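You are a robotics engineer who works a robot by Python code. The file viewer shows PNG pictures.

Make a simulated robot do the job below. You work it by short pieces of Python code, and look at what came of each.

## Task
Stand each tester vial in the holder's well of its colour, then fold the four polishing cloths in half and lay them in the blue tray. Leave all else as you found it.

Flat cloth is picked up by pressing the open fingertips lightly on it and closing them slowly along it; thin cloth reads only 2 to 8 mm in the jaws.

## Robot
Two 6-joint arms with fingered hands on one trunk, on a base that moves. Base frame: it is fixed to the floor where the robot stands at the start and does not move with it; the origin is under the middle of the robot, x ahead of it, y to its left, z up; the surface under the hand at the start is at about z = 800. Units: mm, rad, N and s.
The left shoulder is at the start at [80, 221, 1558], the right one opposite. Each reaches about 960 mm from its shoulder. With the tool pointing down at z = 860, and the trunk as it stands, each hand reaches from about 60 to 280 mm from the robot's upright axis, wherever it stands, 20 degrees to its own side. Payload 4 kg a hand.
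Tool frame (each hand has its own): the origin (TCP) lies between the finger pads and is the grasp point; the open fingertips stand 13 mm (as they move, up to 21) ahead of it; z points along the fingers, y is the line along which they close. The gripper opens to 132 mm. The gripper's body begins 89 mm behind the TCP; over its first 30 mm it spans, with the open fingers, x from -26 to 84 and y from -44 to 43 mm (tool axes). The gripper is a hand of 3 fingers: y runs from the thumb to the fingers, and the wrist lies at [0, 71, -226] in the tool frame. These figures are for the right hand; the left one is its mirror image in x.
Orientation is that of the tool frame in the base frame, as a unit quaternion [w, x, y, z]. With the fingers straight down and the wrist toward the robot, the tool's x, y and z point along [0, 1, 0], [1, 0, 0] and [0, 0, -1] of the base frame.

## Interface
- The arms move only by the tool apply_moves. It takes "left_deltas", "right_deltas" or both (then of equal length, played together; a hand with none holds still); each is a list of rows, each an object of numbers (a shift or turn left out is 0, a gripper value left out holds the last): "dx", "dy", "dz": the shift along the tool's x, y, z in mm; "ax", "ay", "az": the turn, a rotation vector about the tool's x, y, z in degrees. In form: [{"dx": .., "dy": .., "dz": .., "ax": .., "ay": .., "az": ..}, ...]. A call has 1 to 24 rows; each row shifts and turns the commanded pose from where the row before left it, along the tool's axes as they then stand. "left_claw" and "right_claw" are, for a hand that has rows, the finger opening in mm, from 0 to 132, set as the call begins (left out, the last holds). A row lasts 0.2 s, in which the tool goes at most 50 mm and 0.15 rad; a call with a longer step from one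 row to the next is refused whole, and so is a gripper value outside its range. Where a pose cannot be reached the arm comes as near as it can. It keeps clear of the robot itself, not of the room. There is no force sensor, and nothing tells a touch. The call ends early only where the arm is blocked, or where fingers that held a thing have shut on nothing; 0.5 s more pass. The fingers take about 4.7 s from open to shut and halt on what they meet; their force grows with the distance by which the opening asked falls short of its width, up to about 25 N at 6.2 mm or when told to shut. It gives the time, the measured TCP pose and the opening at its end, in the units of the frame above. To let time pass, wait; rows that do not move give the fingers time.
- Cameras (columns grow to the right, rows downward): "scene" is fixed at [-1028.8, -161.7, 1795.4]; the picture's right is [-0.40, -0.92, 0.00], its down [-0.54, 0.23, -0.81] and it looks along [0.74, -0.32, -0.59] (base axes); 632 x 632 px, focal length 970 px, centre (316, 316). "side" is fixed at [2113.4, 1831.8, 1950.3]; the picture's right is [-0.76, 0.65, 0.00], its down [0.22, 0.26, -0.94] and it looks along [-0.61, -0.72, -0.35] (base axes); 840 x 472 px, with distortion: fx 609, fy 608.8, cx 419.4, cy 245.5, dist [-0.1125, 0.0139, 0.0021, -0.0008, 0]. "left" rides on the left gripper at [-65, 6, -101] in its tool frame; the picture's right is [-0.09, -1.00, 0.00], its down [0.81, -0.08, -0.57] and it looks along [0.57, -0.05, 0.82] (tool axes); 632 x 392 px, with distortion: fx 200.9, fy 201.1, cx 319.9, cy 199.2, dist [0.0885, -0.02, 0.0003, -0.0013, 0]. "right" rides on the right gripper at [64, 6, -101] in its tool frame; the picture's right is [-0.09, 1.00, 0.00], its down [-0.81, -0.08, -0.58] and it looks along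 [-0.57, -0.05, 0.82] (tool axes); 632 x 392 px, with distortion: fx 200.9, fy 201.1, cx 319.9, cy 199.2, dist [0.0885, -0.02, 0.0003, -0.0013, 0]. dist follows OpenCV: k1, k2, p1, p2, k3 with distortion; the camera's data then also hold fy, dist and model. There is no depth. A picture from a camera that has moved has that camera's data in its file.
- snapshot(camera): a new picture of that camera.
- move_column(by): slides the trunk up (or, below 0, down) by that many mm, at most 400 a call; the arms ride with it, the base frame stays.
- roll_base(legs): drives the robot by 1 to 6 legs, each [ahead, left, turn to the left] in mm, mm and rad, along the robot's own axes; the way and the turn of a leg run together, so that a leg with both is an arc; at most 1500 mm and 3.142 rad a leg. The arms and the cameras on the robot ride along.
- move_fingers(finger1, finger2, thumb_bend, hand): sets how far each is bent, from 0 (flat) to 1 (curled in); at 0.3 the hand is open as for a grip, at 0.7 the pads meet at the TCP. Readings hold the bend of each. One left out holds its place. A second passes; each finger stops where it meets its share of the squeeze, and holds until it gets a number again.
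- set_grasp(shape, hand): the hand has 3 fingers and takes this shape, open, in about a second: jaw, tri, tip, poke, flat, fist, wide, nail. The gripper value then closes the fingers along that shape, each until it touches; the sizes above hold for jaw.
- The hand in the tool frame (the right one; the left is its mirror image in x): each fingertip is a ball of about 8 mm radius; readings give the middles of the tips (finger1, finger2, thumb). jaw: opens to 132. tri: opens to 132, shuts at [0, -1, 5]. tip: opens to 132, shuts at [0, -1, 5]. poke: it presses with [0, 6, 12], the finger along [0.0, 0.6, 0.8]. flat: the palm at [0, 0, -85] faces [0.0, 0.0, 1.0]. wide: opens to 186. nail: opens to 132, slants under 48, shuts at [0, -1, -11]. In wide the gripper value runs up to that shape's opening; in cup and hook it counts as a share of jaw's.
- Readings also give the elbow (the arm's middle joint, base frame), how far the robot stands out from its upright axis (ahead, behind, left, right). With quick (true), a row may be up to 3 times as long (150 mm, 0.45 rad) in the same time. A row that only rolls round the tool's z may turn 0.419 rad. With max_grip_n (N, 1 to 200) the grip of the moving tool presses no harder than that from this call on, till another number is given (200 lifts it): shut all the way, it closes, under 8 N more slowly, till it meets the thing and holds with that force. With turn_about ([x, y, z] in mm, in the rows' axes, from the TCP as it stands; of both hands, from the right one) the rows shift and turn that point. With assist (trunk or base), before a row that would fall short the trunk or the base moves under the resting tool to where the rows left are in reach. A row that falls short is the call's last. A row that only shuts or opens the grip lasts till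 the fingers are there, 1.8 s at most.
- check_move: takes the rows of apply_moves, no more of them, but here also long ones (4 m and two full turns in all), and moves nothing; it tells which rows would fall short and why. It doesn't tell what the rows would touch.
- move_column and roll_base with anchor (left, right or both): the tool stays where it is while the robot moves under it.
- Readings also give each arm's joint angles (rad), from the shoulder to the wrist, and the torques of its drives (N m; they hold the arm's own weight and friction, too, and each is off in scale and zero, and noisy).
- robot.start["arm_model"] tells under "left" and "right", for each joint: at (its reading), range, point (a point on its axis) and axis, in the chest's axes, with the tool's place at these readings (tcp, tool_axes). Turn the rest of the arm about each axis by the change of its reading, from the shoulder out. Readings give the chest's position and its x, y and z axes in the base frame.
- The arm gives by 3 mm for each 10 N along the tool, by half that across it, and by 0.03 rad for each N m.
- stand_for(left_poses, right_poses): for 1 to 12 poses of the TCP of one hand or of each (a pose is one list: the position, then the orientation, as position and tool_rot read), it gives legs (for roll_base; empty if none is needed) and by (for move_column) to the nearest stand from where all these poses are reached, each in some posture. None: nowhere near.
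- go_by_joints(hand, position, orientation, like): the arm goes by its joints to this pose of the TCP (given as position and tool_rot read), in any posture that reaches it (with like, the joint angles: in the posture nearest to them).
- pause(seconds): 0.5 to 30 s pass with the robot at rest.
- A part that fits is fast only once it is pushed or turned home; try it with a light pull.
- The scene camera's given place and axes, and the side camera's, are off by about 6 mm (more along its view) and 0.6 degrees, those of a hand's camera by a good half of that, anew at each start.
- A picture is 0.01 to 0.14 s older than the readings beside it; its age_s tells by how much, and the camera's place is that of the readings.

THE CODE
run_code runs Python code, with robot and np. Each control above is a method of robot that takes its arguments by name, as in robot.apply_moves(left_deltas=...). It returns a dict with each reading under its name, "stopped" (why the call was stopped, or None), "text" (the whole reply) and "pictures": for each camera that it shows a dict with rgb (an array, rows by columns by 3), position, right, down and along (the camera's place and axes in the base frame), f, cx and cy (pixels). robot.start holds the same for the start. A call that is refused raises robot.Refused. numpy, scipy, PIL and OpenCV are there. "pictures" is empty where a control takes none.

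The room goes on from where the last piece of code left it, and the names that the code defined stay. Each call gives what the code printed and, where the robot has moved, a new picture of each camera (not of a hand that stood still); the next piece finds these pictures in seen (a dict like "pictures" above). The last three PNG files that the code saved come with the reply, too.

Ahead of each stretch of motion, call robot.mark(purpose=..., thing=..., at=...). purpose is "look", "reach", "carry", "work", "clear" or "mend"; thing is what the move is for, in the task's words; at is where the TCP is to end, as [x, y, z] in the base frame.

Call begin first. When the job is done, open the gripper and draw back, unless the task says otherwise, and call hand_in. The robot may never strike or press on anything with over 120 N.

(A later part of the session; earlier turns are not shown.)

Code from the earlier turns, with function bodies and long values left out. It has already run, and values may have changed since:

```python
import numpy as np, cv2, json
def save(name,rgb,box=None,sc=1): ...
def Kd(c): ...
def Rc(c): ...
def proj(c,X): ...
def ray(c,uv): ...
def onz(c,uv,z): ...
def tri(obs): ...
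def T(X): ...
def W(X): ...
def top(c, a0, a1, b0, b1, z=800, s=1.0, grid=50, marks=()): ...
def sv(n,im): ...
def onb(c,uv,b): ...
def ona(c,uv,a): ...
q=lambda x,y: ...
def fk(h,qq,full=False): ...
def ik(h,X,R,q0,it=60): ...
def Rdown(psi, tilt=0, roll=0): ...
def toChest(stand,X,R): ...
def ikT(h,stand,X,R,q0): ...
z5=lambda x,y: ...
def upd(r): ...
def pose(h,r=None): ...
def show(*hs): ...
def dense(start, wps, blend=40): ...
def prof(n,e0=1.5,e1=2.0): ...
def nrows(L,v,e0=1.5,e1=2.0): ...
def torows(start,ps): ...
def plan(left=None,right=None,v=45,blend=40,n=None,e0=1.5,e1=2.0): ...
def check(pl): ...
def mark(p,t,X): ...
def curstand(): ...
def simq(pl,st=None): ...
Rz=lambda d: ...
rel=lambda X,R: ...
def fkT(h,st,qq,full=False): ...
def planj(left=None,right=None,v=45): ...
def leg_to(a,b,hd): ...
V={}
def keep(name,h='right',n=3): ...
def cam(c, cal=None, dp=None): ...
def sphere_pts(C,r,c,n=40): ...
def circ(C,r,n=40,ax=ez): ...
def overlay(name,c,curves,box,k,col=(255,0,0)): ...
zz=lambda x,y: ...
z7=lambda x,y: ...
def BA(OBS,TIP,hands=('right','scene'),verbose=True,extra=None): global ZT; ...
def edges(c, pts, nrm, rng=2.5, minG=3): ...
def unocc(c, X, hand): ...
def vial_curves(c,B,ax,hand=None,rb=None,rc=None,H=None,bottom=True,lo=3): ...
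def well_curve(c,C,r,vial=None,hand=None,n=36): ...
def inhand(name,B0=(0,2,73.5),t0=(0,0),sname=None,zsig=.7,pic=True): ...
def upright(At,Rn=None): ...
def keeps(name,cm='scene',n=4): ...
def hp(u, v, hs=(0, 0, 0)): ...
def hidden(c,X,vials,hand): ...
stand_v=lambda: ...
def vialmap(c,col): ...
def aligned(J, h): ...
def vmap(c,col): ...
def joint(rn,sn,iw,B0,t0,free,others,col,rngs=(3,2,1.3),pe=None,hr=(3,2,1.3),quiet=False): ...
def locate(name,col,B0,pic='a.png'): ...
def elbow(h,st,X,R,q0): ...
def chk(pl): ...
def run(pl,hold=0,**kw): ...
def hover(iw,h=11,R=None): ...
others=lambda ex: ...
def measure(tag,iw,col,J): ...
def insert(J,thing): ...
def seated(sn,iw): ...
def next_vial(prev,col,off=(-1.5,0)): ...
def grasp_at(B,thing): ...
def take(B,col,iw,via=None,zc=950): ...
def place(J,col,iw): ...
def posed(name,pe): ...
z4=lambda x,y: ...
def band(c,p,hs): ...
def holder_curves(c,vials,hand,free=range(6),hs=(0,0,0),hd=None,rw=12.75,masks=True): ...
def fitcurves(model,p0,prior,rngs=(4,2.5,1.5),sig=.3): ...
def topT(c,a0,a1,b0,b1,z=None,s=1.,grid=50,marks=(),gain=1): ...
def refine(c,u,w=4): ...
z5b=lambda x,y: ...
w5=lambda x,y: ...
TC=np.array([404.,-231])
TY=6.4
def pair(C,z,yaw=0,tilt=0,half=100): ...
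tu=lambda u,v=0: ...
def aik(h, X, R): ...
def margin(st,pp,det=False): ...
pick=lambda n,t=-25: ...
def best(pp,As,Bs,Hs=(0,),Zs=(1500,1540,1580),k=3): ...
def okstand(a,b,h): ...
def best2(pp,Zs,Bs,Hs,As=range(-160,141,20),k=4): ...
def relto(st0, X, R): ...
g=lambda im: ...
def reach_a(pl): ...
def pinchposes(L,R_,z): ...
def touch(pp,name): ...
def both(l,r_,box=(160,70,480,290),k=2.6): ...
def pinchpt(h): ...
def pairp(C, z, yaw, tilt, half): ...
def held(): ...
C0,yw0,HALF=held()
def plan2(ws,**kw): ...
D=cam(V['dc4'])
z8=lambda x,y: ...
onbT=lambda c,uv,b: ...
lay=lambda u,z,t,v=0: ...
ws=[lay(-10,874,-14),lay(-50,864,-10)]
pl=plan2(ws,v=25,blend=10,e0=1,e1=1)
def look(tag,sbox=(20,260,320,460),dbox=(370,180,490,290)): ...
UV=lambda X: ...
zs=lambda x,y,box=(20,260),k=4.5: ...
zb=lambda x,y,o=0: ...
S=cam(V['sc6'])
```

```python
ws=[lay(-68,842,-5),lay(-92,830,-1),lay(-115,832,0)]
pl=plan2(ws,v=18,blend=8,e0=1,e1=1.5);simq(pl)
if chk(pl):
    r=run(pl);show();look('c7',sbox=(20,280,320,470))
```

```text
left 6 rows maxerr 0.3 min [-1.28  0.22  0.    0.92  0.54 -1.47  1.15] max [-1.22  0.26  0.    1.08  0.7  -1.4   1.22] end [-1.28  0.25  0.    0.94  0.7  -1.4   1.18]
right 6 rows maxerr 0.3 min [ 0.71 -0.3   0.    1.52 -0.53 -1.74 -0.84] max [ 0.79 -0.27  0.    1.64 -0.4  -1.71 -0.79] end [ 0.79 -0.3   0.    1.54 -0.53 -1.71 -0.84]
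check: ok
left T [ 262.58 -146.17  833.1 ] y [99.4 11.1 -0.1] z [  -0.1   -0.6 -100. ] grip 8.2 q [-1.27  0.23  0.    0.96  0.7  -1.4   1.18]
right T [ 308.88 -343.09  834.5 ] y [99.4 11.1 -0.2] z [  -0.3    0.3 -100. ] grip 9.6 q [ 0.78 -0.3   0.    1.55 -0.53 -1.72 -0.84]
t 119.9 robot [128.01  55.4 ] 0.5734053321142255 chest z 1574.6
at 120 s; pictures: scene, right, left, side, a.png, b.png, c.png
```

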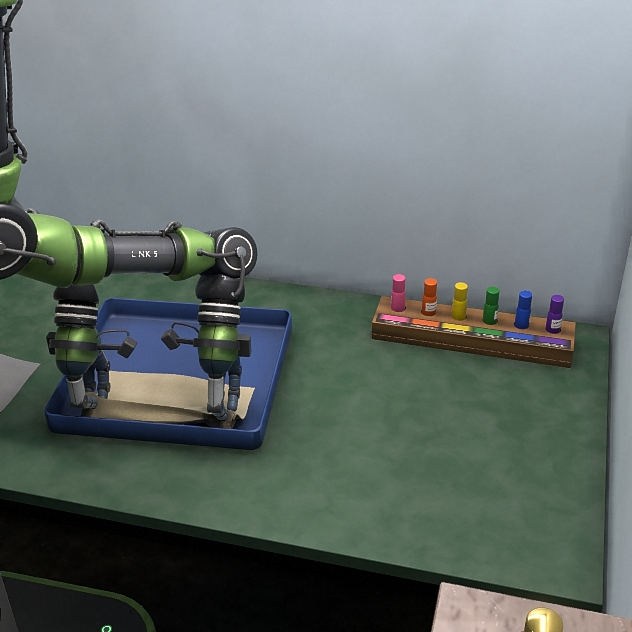

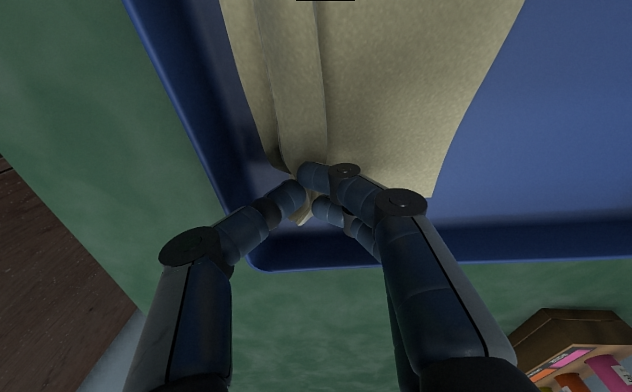

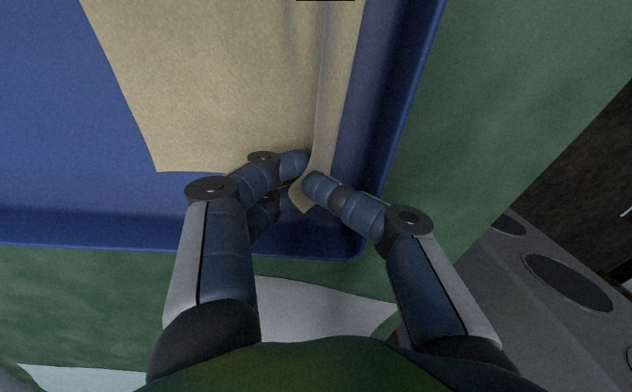

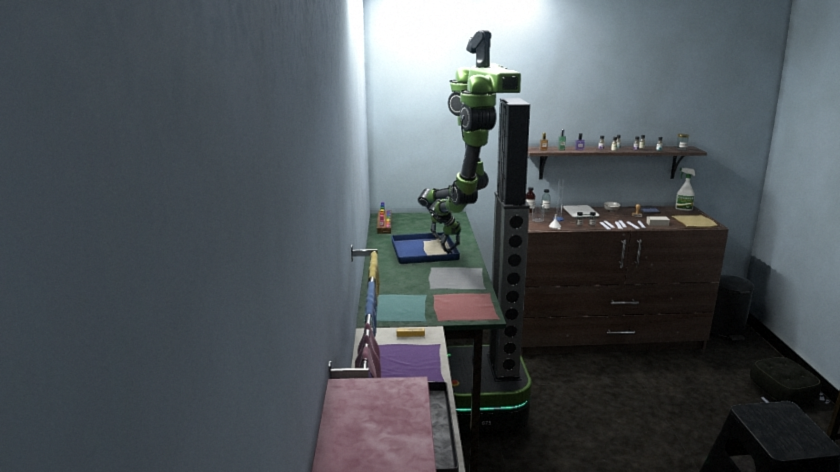

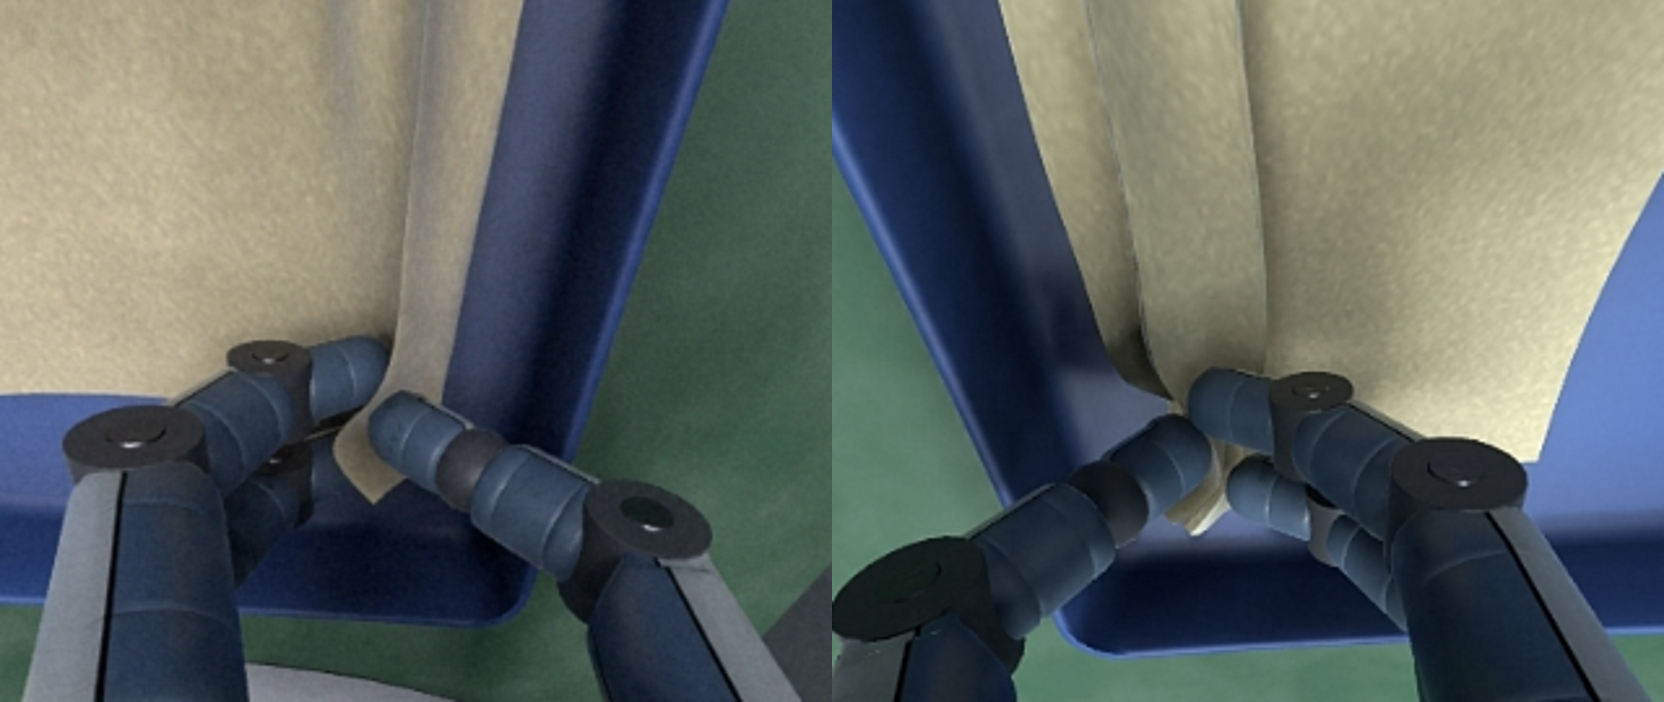

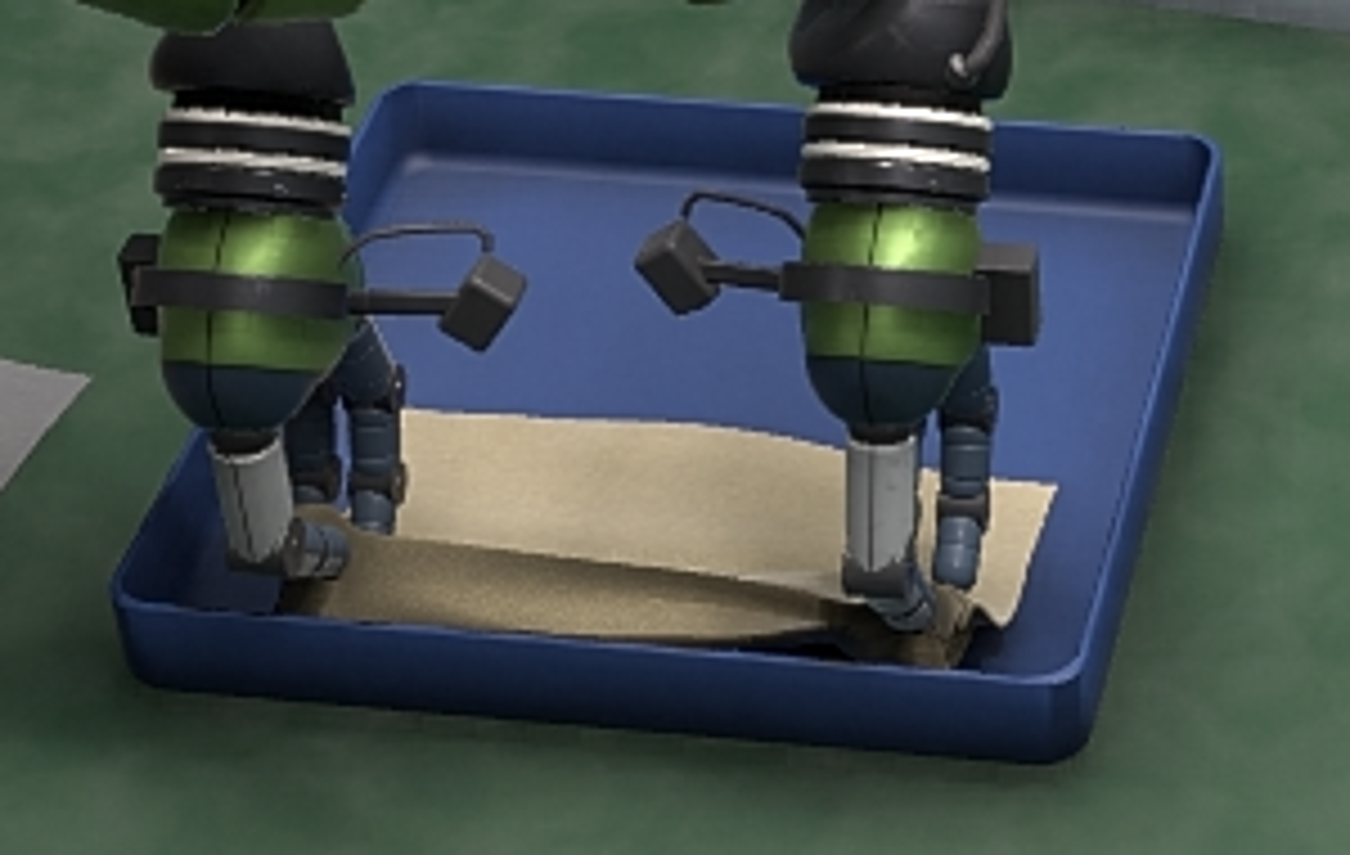

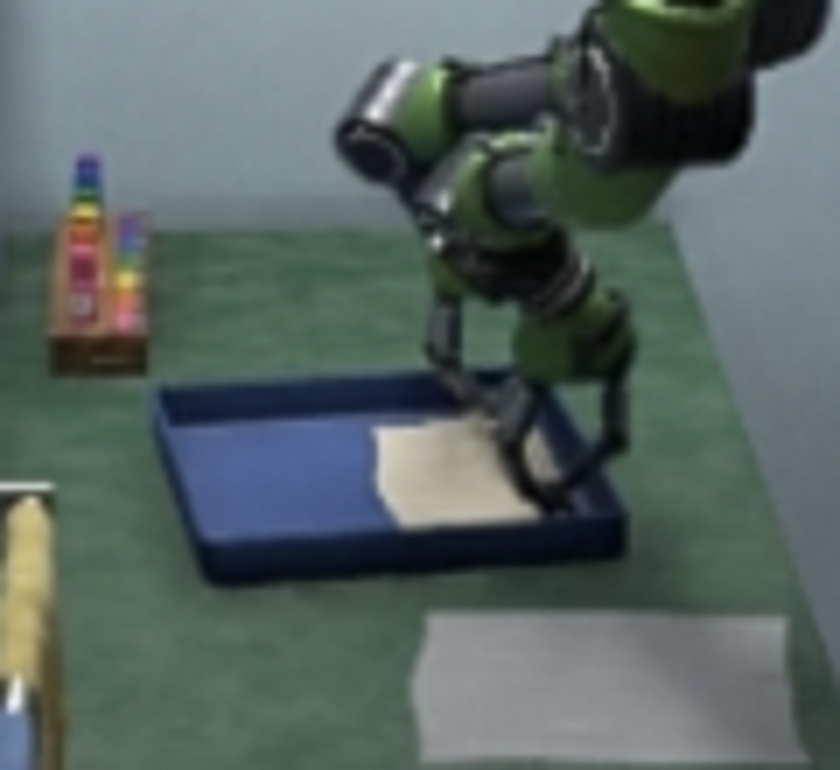

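```python
def topUV(c,z=806,s=3,box=(-175,165,-180,180),grid=25,gain=1,off=0):
    u0,u1,v0,v1=box;nv=int((v1-v0)*s);nu=int((u1-u0)*s)
    Vv,Uu=np.meshgrid(v1-(np.arange(nv)+.5)/s,u1-(np.arange(nu)+.5)/s)
    X=np.concatenate([TC+np.stack([Uu,Vv],-1)@Rz(TY)[:2,:2].T,np.full(Uu.shape+(1,),z)],-1);u=proj(c,X).astype(np.float32)
    im=np.ascontiguousarray(cv2.remap(np.clip((np.asarray(c['rgb'])-off)*float(gain),0,255).astype(np.uint8),u[...,0],u[...,1],cv2.INTER_CUBIC))
    for a in range(int(np.ceil(u0/grid))*grid,u1,grid):
        y=int((u1-a)*s);cv2.putText(im,str(a),(2,y-2),0,.4,(255,255,0),1)
        for b in range(int(np.ceil(v0/grid))*grid,v1,grid): cv2.drawMarker(im,(int((v1-b)*s),y),(255,255,255),cv2.MARKER_CROSS,5,1)
    for b in range(int(np.ceil(v0/grid))*grid,v1,grid): cv2.putText(im,str(b),(int((v1-b)*s)+2,12),0,.4,(255,255,0),1)
    return im
keep('c7r',n=6);keep('c7l','left',n=8);keeps('sc7',n=8)
bx=(-175,40,-170,170)
sv('a.png',np.vstack([topUV(cam(V['sc7']),box=bx,gain=2.5,off=110),topUV(cam(V['sc7']),box=bx,gain=1.3)]))
sv('b.png',np.hstack([topUV(cam(V['c7l']),box=(-175,40,0,170),gain=2.5,off=40,s=4),topUV(cam(V['c7r']),box=(-175,40,-170,0),gain=2.5,off=50,s=4)]))
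save('c.png',np.clip(V['sc7']['rgb']*1.6,0,255),(195,375,275,440),14)
```

```text
at 120 s; pictures: a.png, b.png, c.png
```

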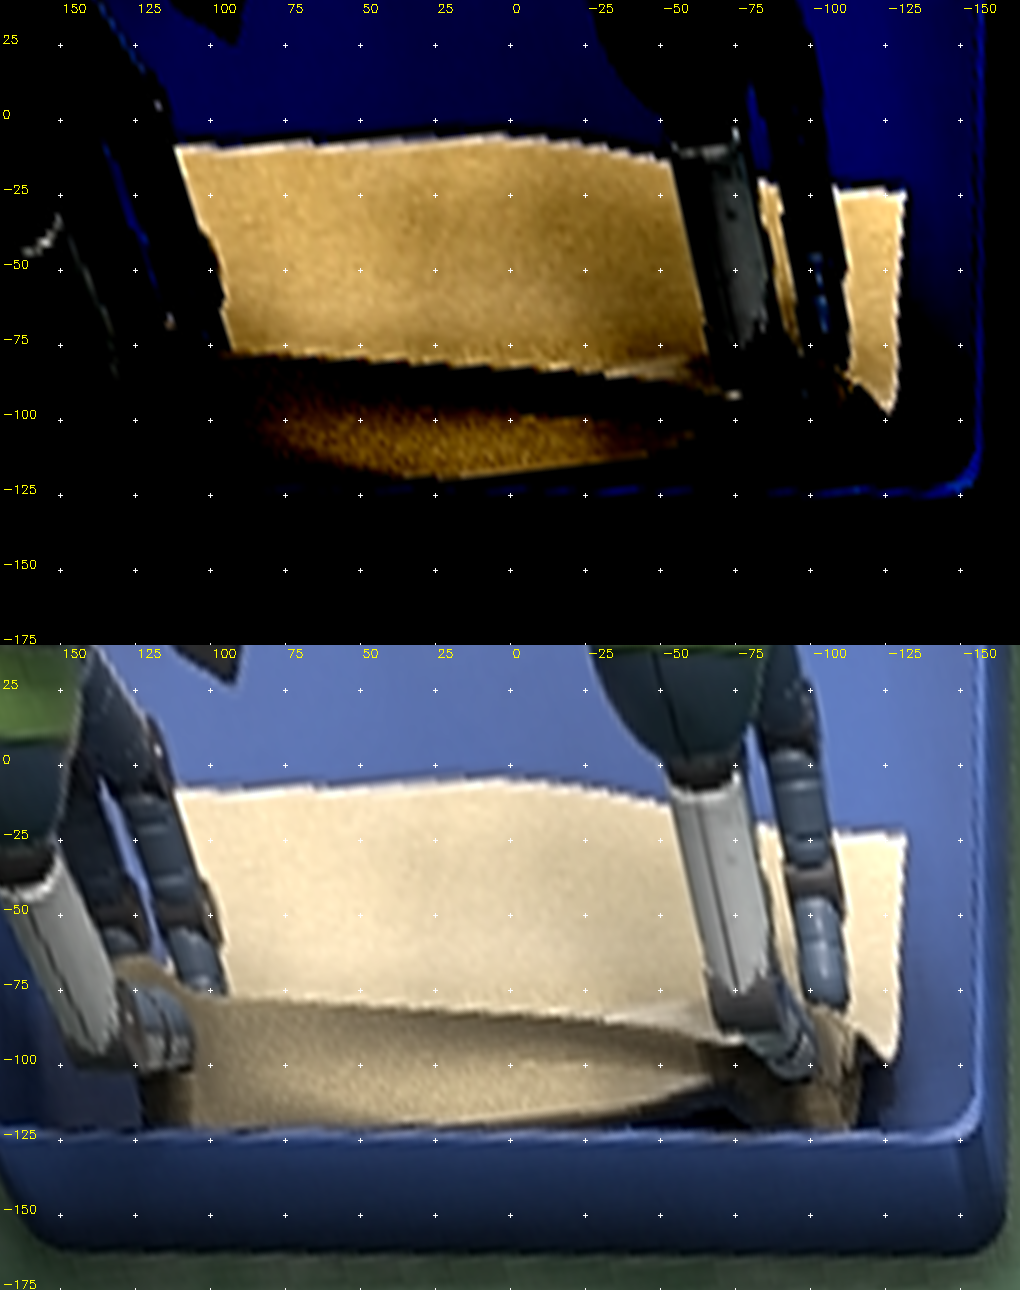

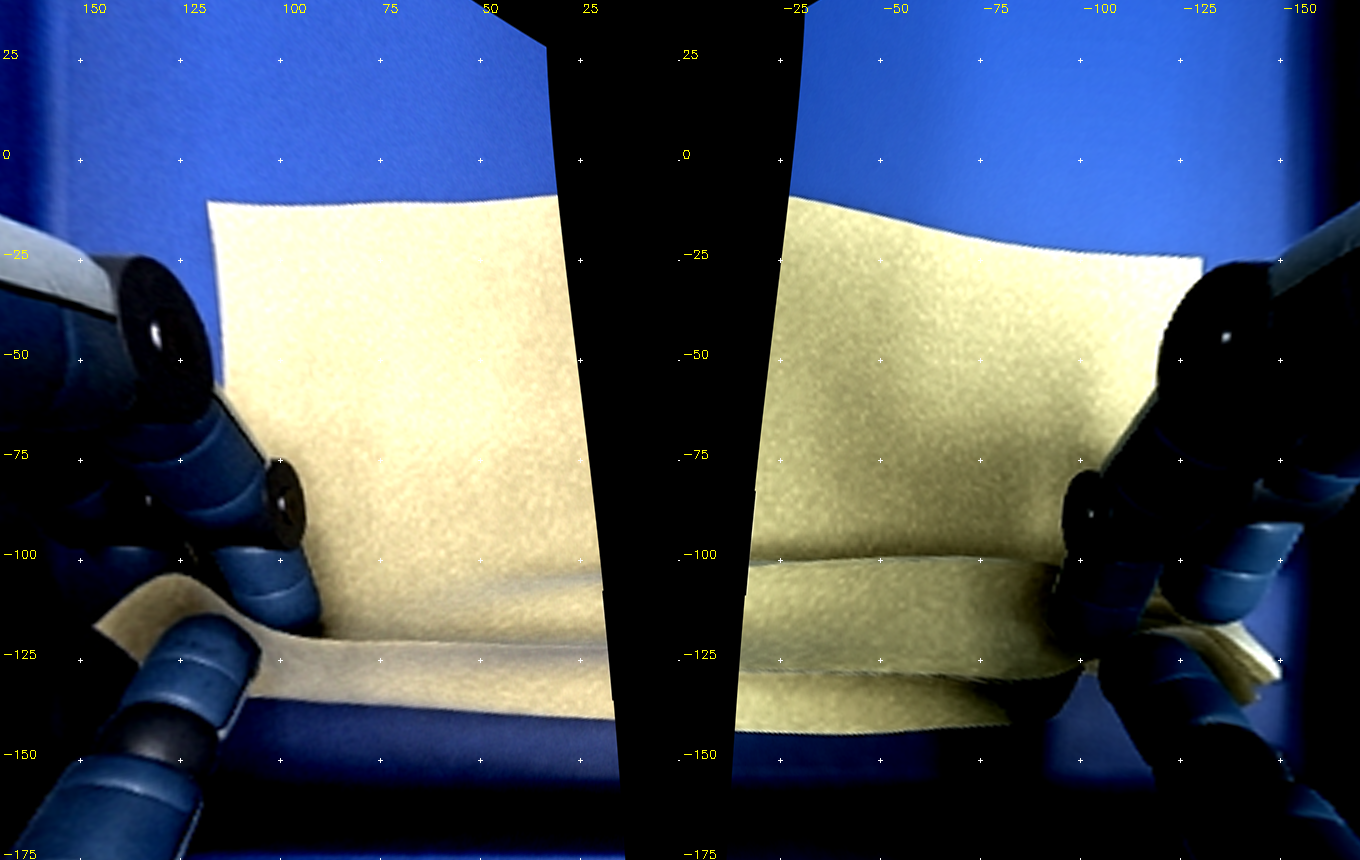

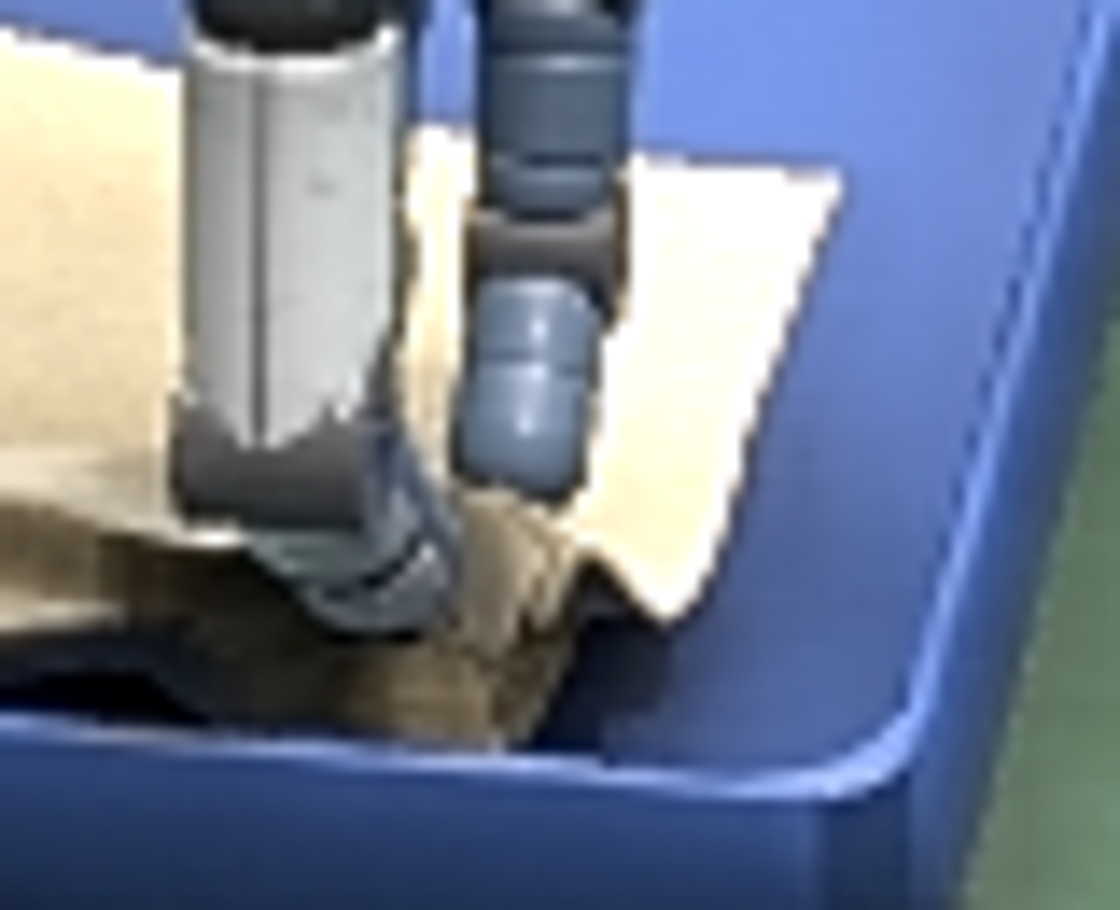

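```python
ws=[lay(-105,890,-8),lay(-118,930,-14),lay(-118,915,-12),lay(-92,900,-10),lay(-35,877,-7),lay(15,858,-3)]
pl=plan2(ws,v=26,blend=[15,6,8,15,15,0],e0=1.5,e1=1);simq(pl)
if chk(pl):
    mark('mend','beige polishing cloth',lay(98,816,0)['right'][0]);r=run(pl);show();look('c8',sbox=(20,260,320,470))
```

```text
left 12 rows maxerr 0.2 min [-1.41  0.13  0.    0.91  0.47 -1.56  1.03] max [-1.03  0.33  0.    1.4   0.67 -1.42  1.5 ] end [-1.03  0.33  0.    0.91  0.58 -1.56  1.03]
right 12 rows maxerr 0.2 min [ 0.5  -0.46  0.    1.46 -0.52 -1.89 -1.13] max [ 1.01 -0.1   0.    1.97 -0.37 -1.72 -0.63] end [ 0.5  -0.1   0.    1.46 -0.37 -1.89 -0.63]
check: ['left hand would fall short: row 5 (row 5: the arm would meet the other arm; short by 7.0 mm and 0.017 rad; another posture of the arm reaches the last pose; with assist the robot looks for a place from which the rows are in reach)']
at 120 s; pictures: scene, side
```

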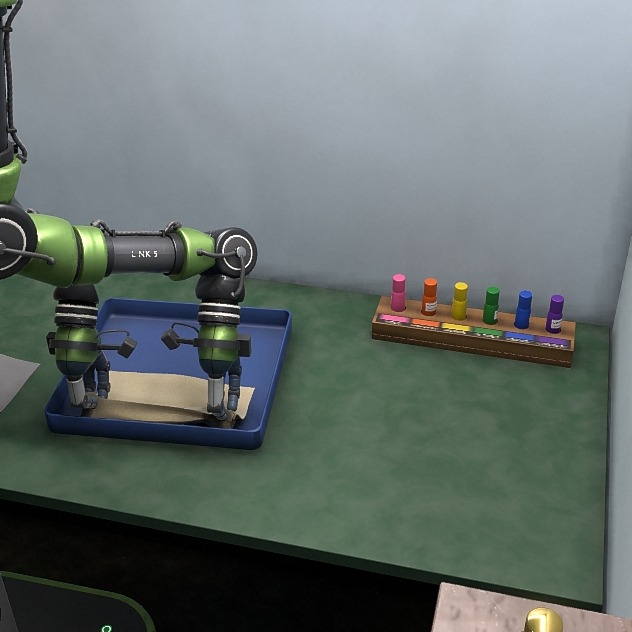

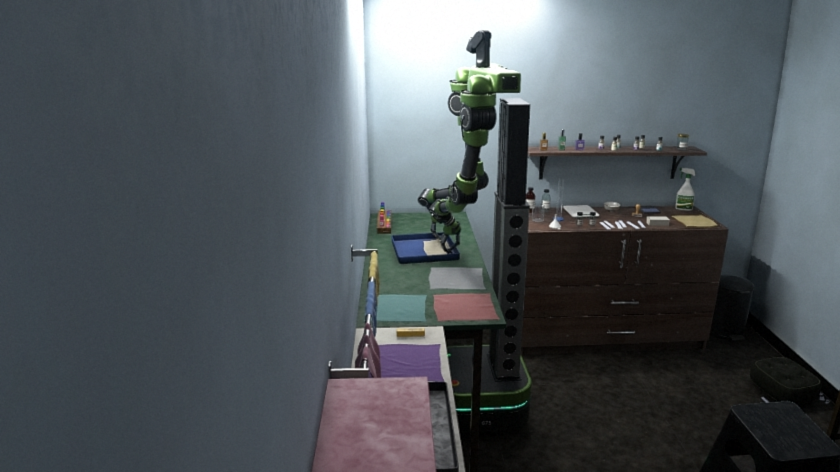

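```python
ws=[lay(-105,890,-3),lay(-116,930,-6),lay(-116,915,-5),lay(-92,900,-5),lay(-35,877,-4),lay(15,858,-2)]
pl=plan2(ws,v=26,blend=[15,6,8,15,15,0],e0=1.5,e1=1);simq(pl)
if chk(pl):
    mark('mend','beige polishing cloth',lay(98,816,0)['right'][0]);r=run(pl);show();look('c8',sbox=(20,260,320,470))
```

```text
left 11 rows maxerr 0.2 min [-1.32  0.14  0.    0.9   0.59 -1.6   1.02] max [-1.02  0.34  0.    1.37  0.69 -1.43  1.42] end [-1.02  0.34  0.    0.9   0.59 -1.56  1.02]
right 11 rows maxerr 0.2 min [ 0.5  -0.4   0.    1.45 -0.53 -1.91 -1.01] max [ 0.86 -0.09  0.    1.9  -0.38 -1.74 -0.62] end [ 0.5  -0.09  0.    1.45 -0.38 -1.91 -0.62]
check: ok
left T [ 391.33 -130.69  858.1 ] y [99.4 10.7  3.1] z [   3.     0.9 -100. ] grip 8.2 q [-1.02  0.33  0.    0.92  0.59 -1.58  1.02]
right T [ 437.49 -327.59  860.5 ] y [99.3 11.1  3.4] z [  3.4  -0.2 -99.9] grip 9.6 q [ 0.48 -0.1   0.    1.46 -0.37 -1.91 -0.61]
t 122.7 robot [128.01  55.4 ] 0.5734053321142255 chest z 1574.6
at 123 s; pictures: scene, right, left, side, a.png, b.png, c.png
```

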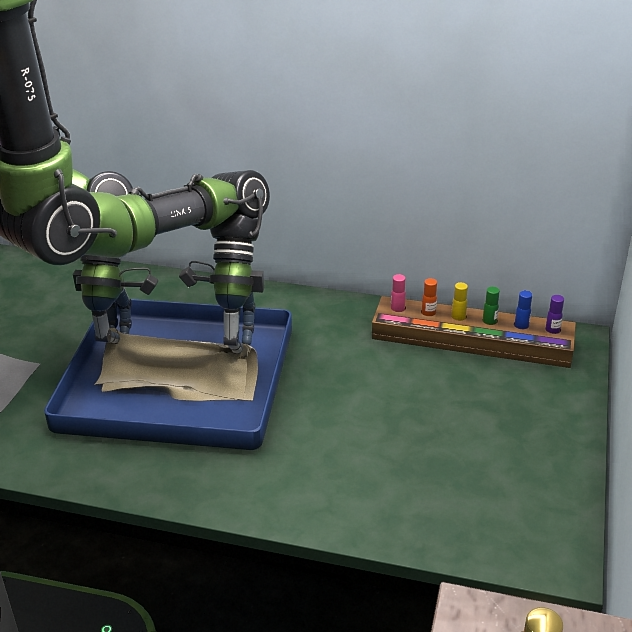

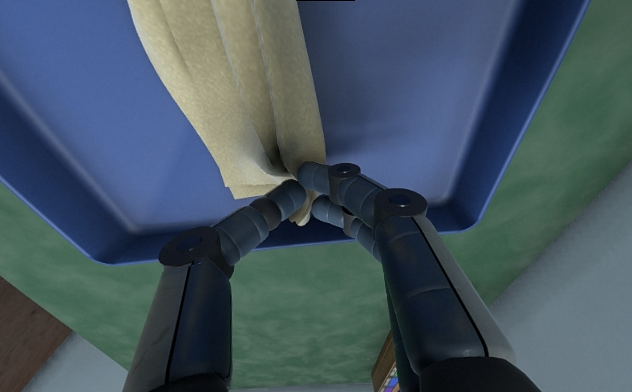

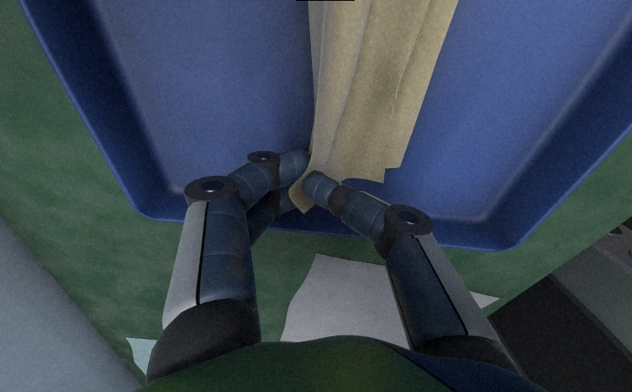

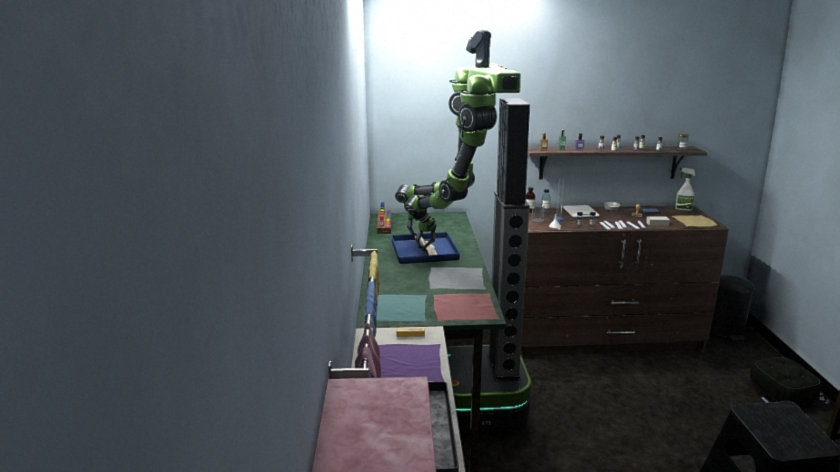

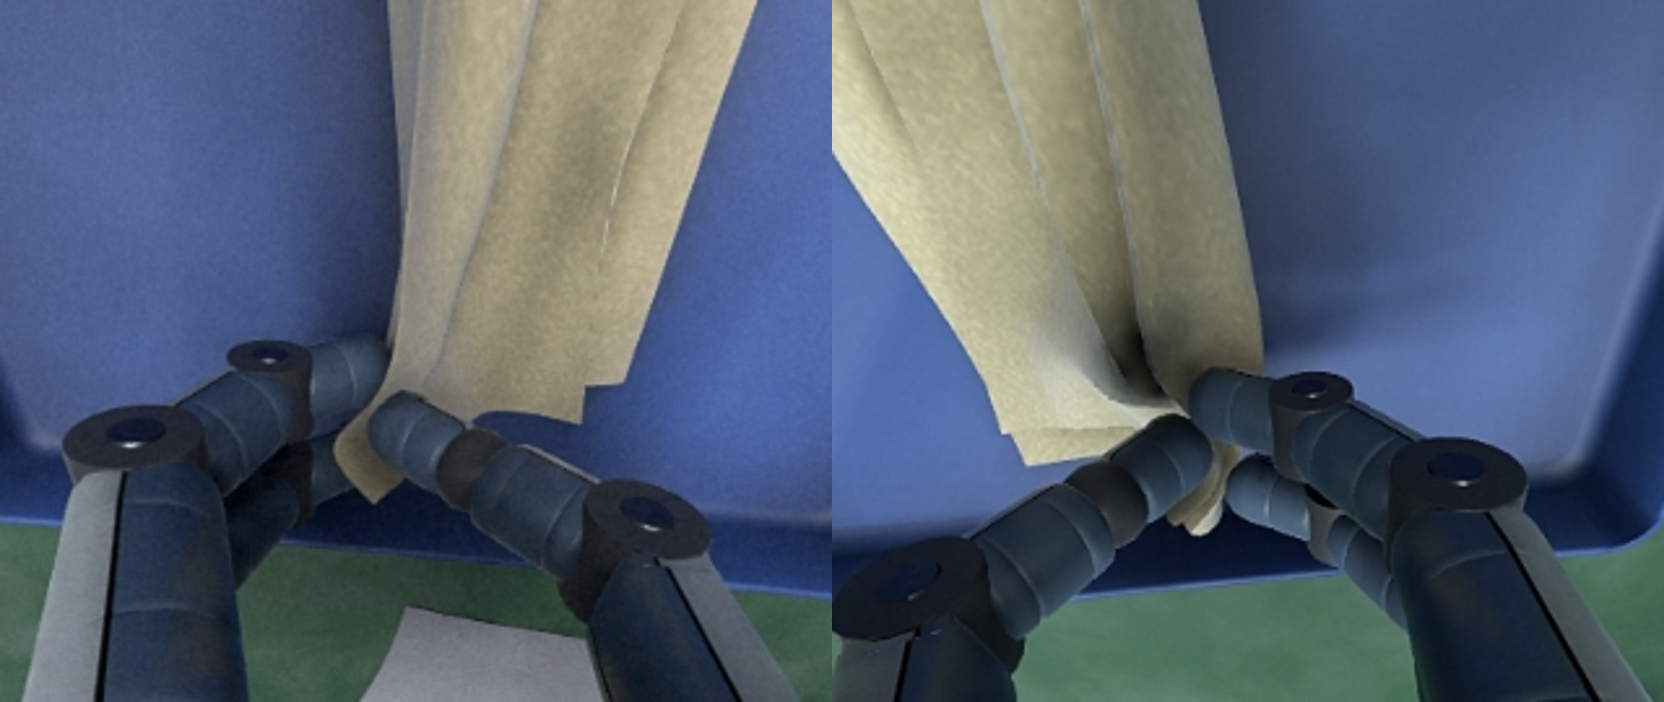

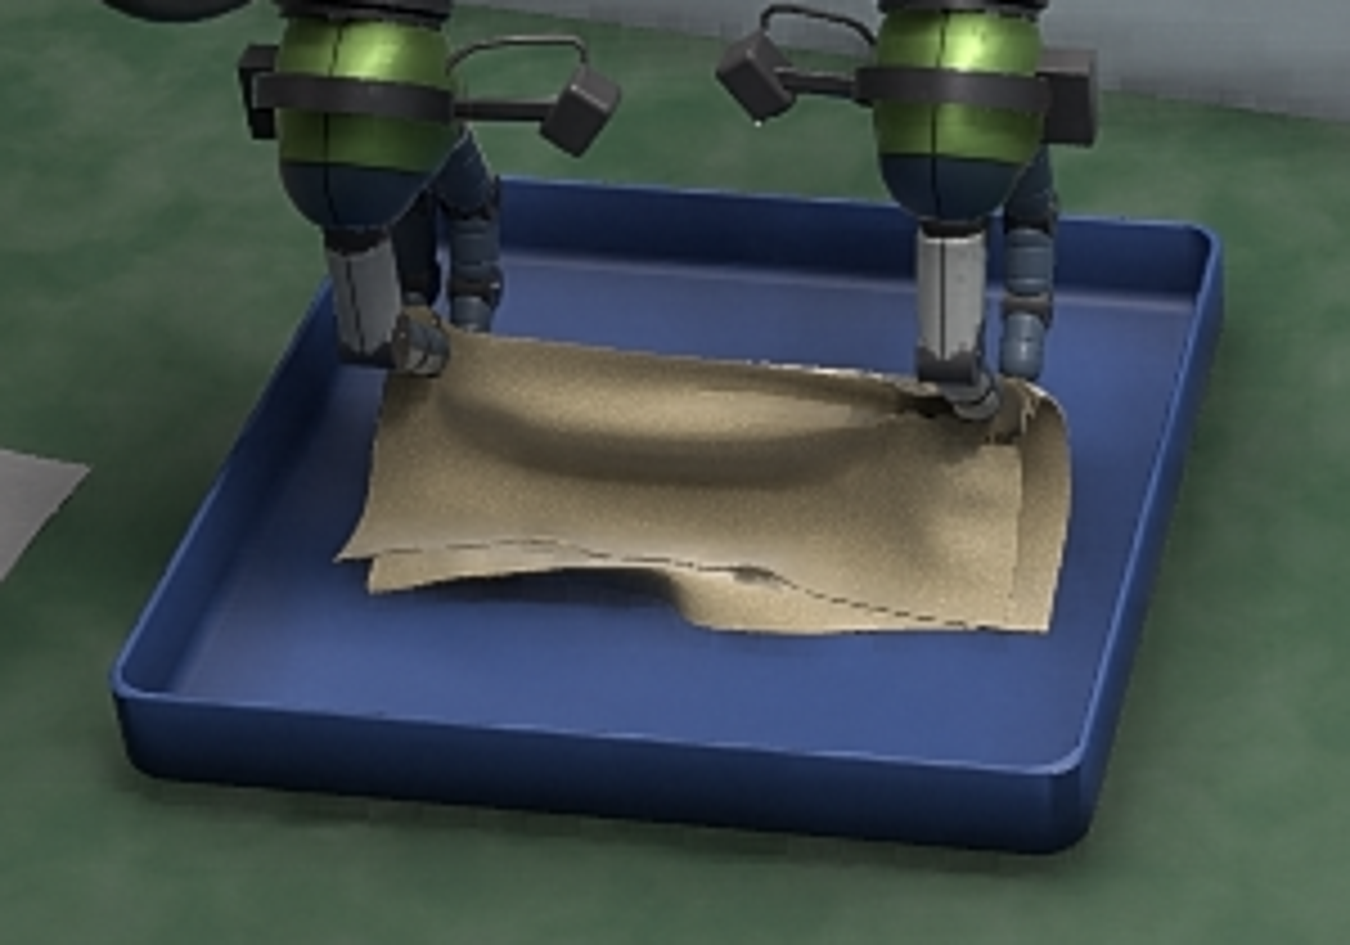

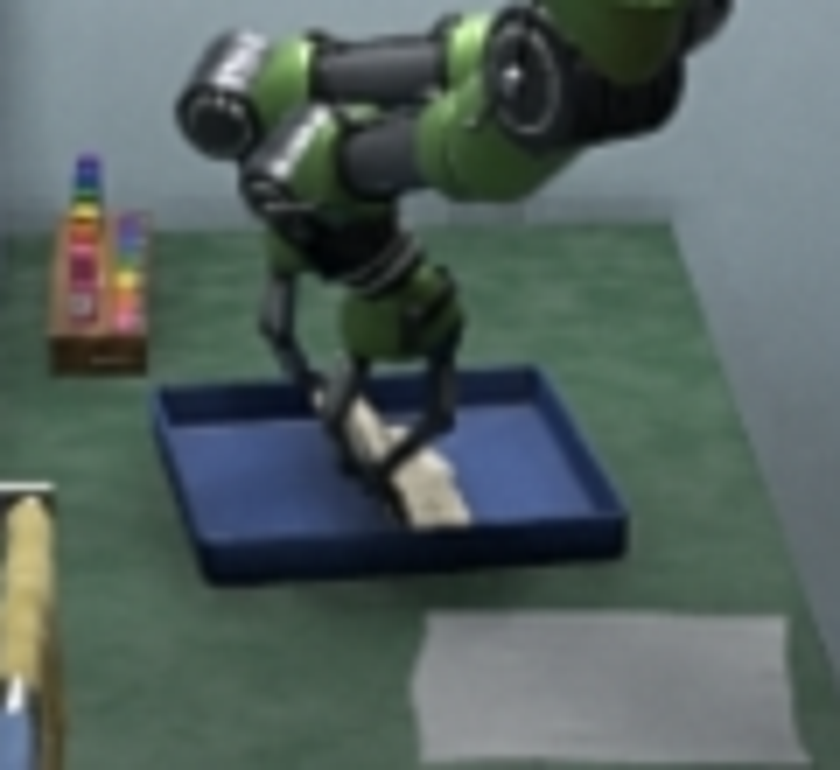

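```python
lay=lambda u,z,t,v=0,w=1:pairp(tu(u,v),z,TY,t,HALF+w)
ws=[lay(55,838,0,0,2),lay(95,826,0,0,2.5)]
pl=plan2(ws,v=20,blend=15,e0=1,e1=1.5);simq(pl)
if chk(pl):
    r=run(pl);show();look('c9',sbox=(20,260,320,470))
    sv('c.png',topUV(cam(V['sc9']),box=(-60,165,-170,170),gain=1.1))
```

```text
left 6 rows maxerr 11.9 min [-1.    0.37  0.    0.31  0.56 -1.56  0.74] max [-0.87  0.62  0.    0.83  0.59 -1.4   0.98] end [-0.87  0.54  0.    0.48  0.56 -1.46  0.78]
right 6 rows maxerr 0.2 min [ 0.38 -0.06  0.    1.03 -0.37 -1.9  -0.6 ] max [ 0.48  0.17  0.    1.4  -0.31 -1.83 -0.46] end [ 0.38  0.17  0.    1.03 -0.31 -1.83 -0.46]
check: ['left hand would fall short: row 5, 6 (row 5: the arm is stretched; short by 6.0 mm and 0.0 rad; the last pose is in reach with the trunk moved by -100.0 mm; with assist the robot looks for a place from which the rows are in reach)']
at 123 s; pictures: scene, side
```

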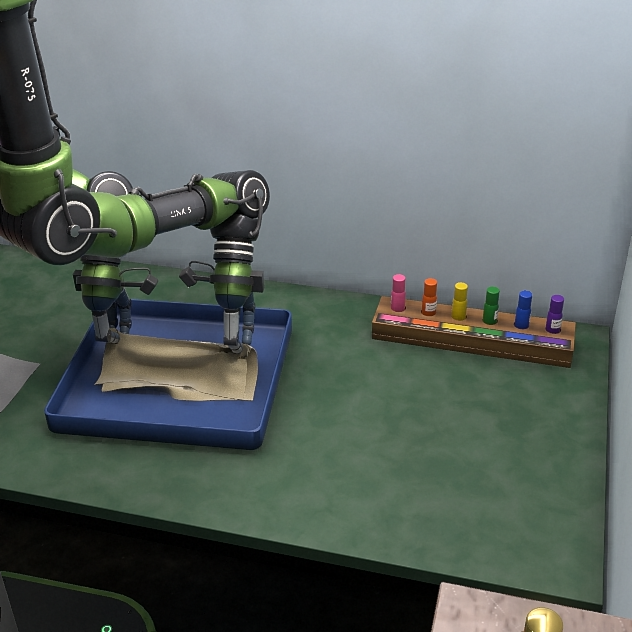

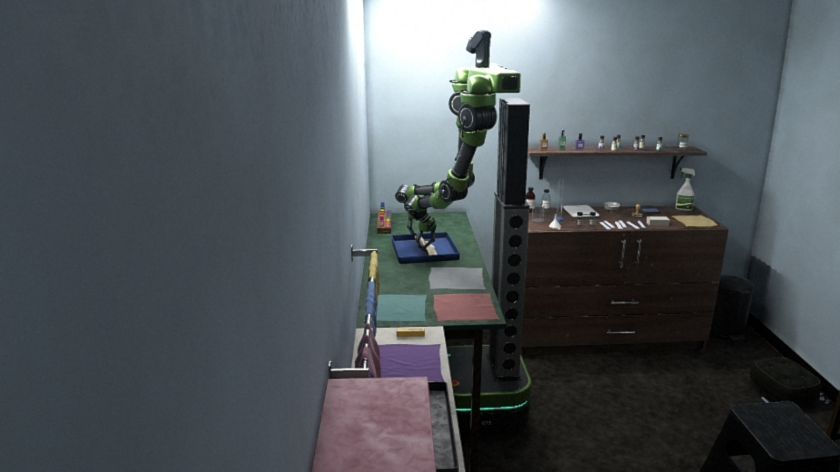

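```python
def lay2(u,z,tl,tr,v=0,w=1): return {'left':lay(u,z,tl,v,w)['left'],'right':lay(u,z,tr,v,w)['right']}
ws=[lay2(55,838,-5,0,0,2),lay2(95,827,-9,0,0,2.5)]
pl=plan2(ws,v=20,blend=15,e0=1,e1=1.5);simq(pl)
if chk(pl):
    r=run(pl);show();look('c9',sbox=(20,260,320,470))
    sv('c.png',topUV(cam(V['sc9']),box=(-60,165,-170,170),gain=1.1))
```

```text
left 6 rows maxerr 0.1 min [-1.01  0.36  0.    0.47  0.47 -1.55  0.84] max [-0.93  0.54  0.    0.85  0.58 -1.34  1.  ] end [-0.93  0.54  0.    0.47  0.47 -1.34  0.84]
right 6 rows maxerr 0.2 min [ 0.38 -0.06  0.    1.04 -0.37 -1.9  -0.6 ] max [ 0.48  0.17  0.    1.4  -0.31 -1.84 -0.46] end [ 0.38  0.17  0.    1.04 -0.31 -1.84 -0.46]
check: ok
left T [ 472.35 -122.02  825.7 ] y [98.2 11.1 15.5] z [ 15.4   1.6 -98.8] grip 8.2 q [-0.92  0.5   0.    0.55  0.47 -1.37  0.86]
right T [ 517.66 -320.44  828.8 ] y [99.3 11.6 -0.6] z [  -0.7    0.5 -100. ] grip 9.6 q [ 0.36  0.17  0.    1.05 -0.31 -1.84 -0.46]
t 124.4 robot [128.01  55.4 ] 0.5161095526011432 chest z 1574.6
at 124 s; pictures: scene, right, left, side, a.png, b.png, c.png
```

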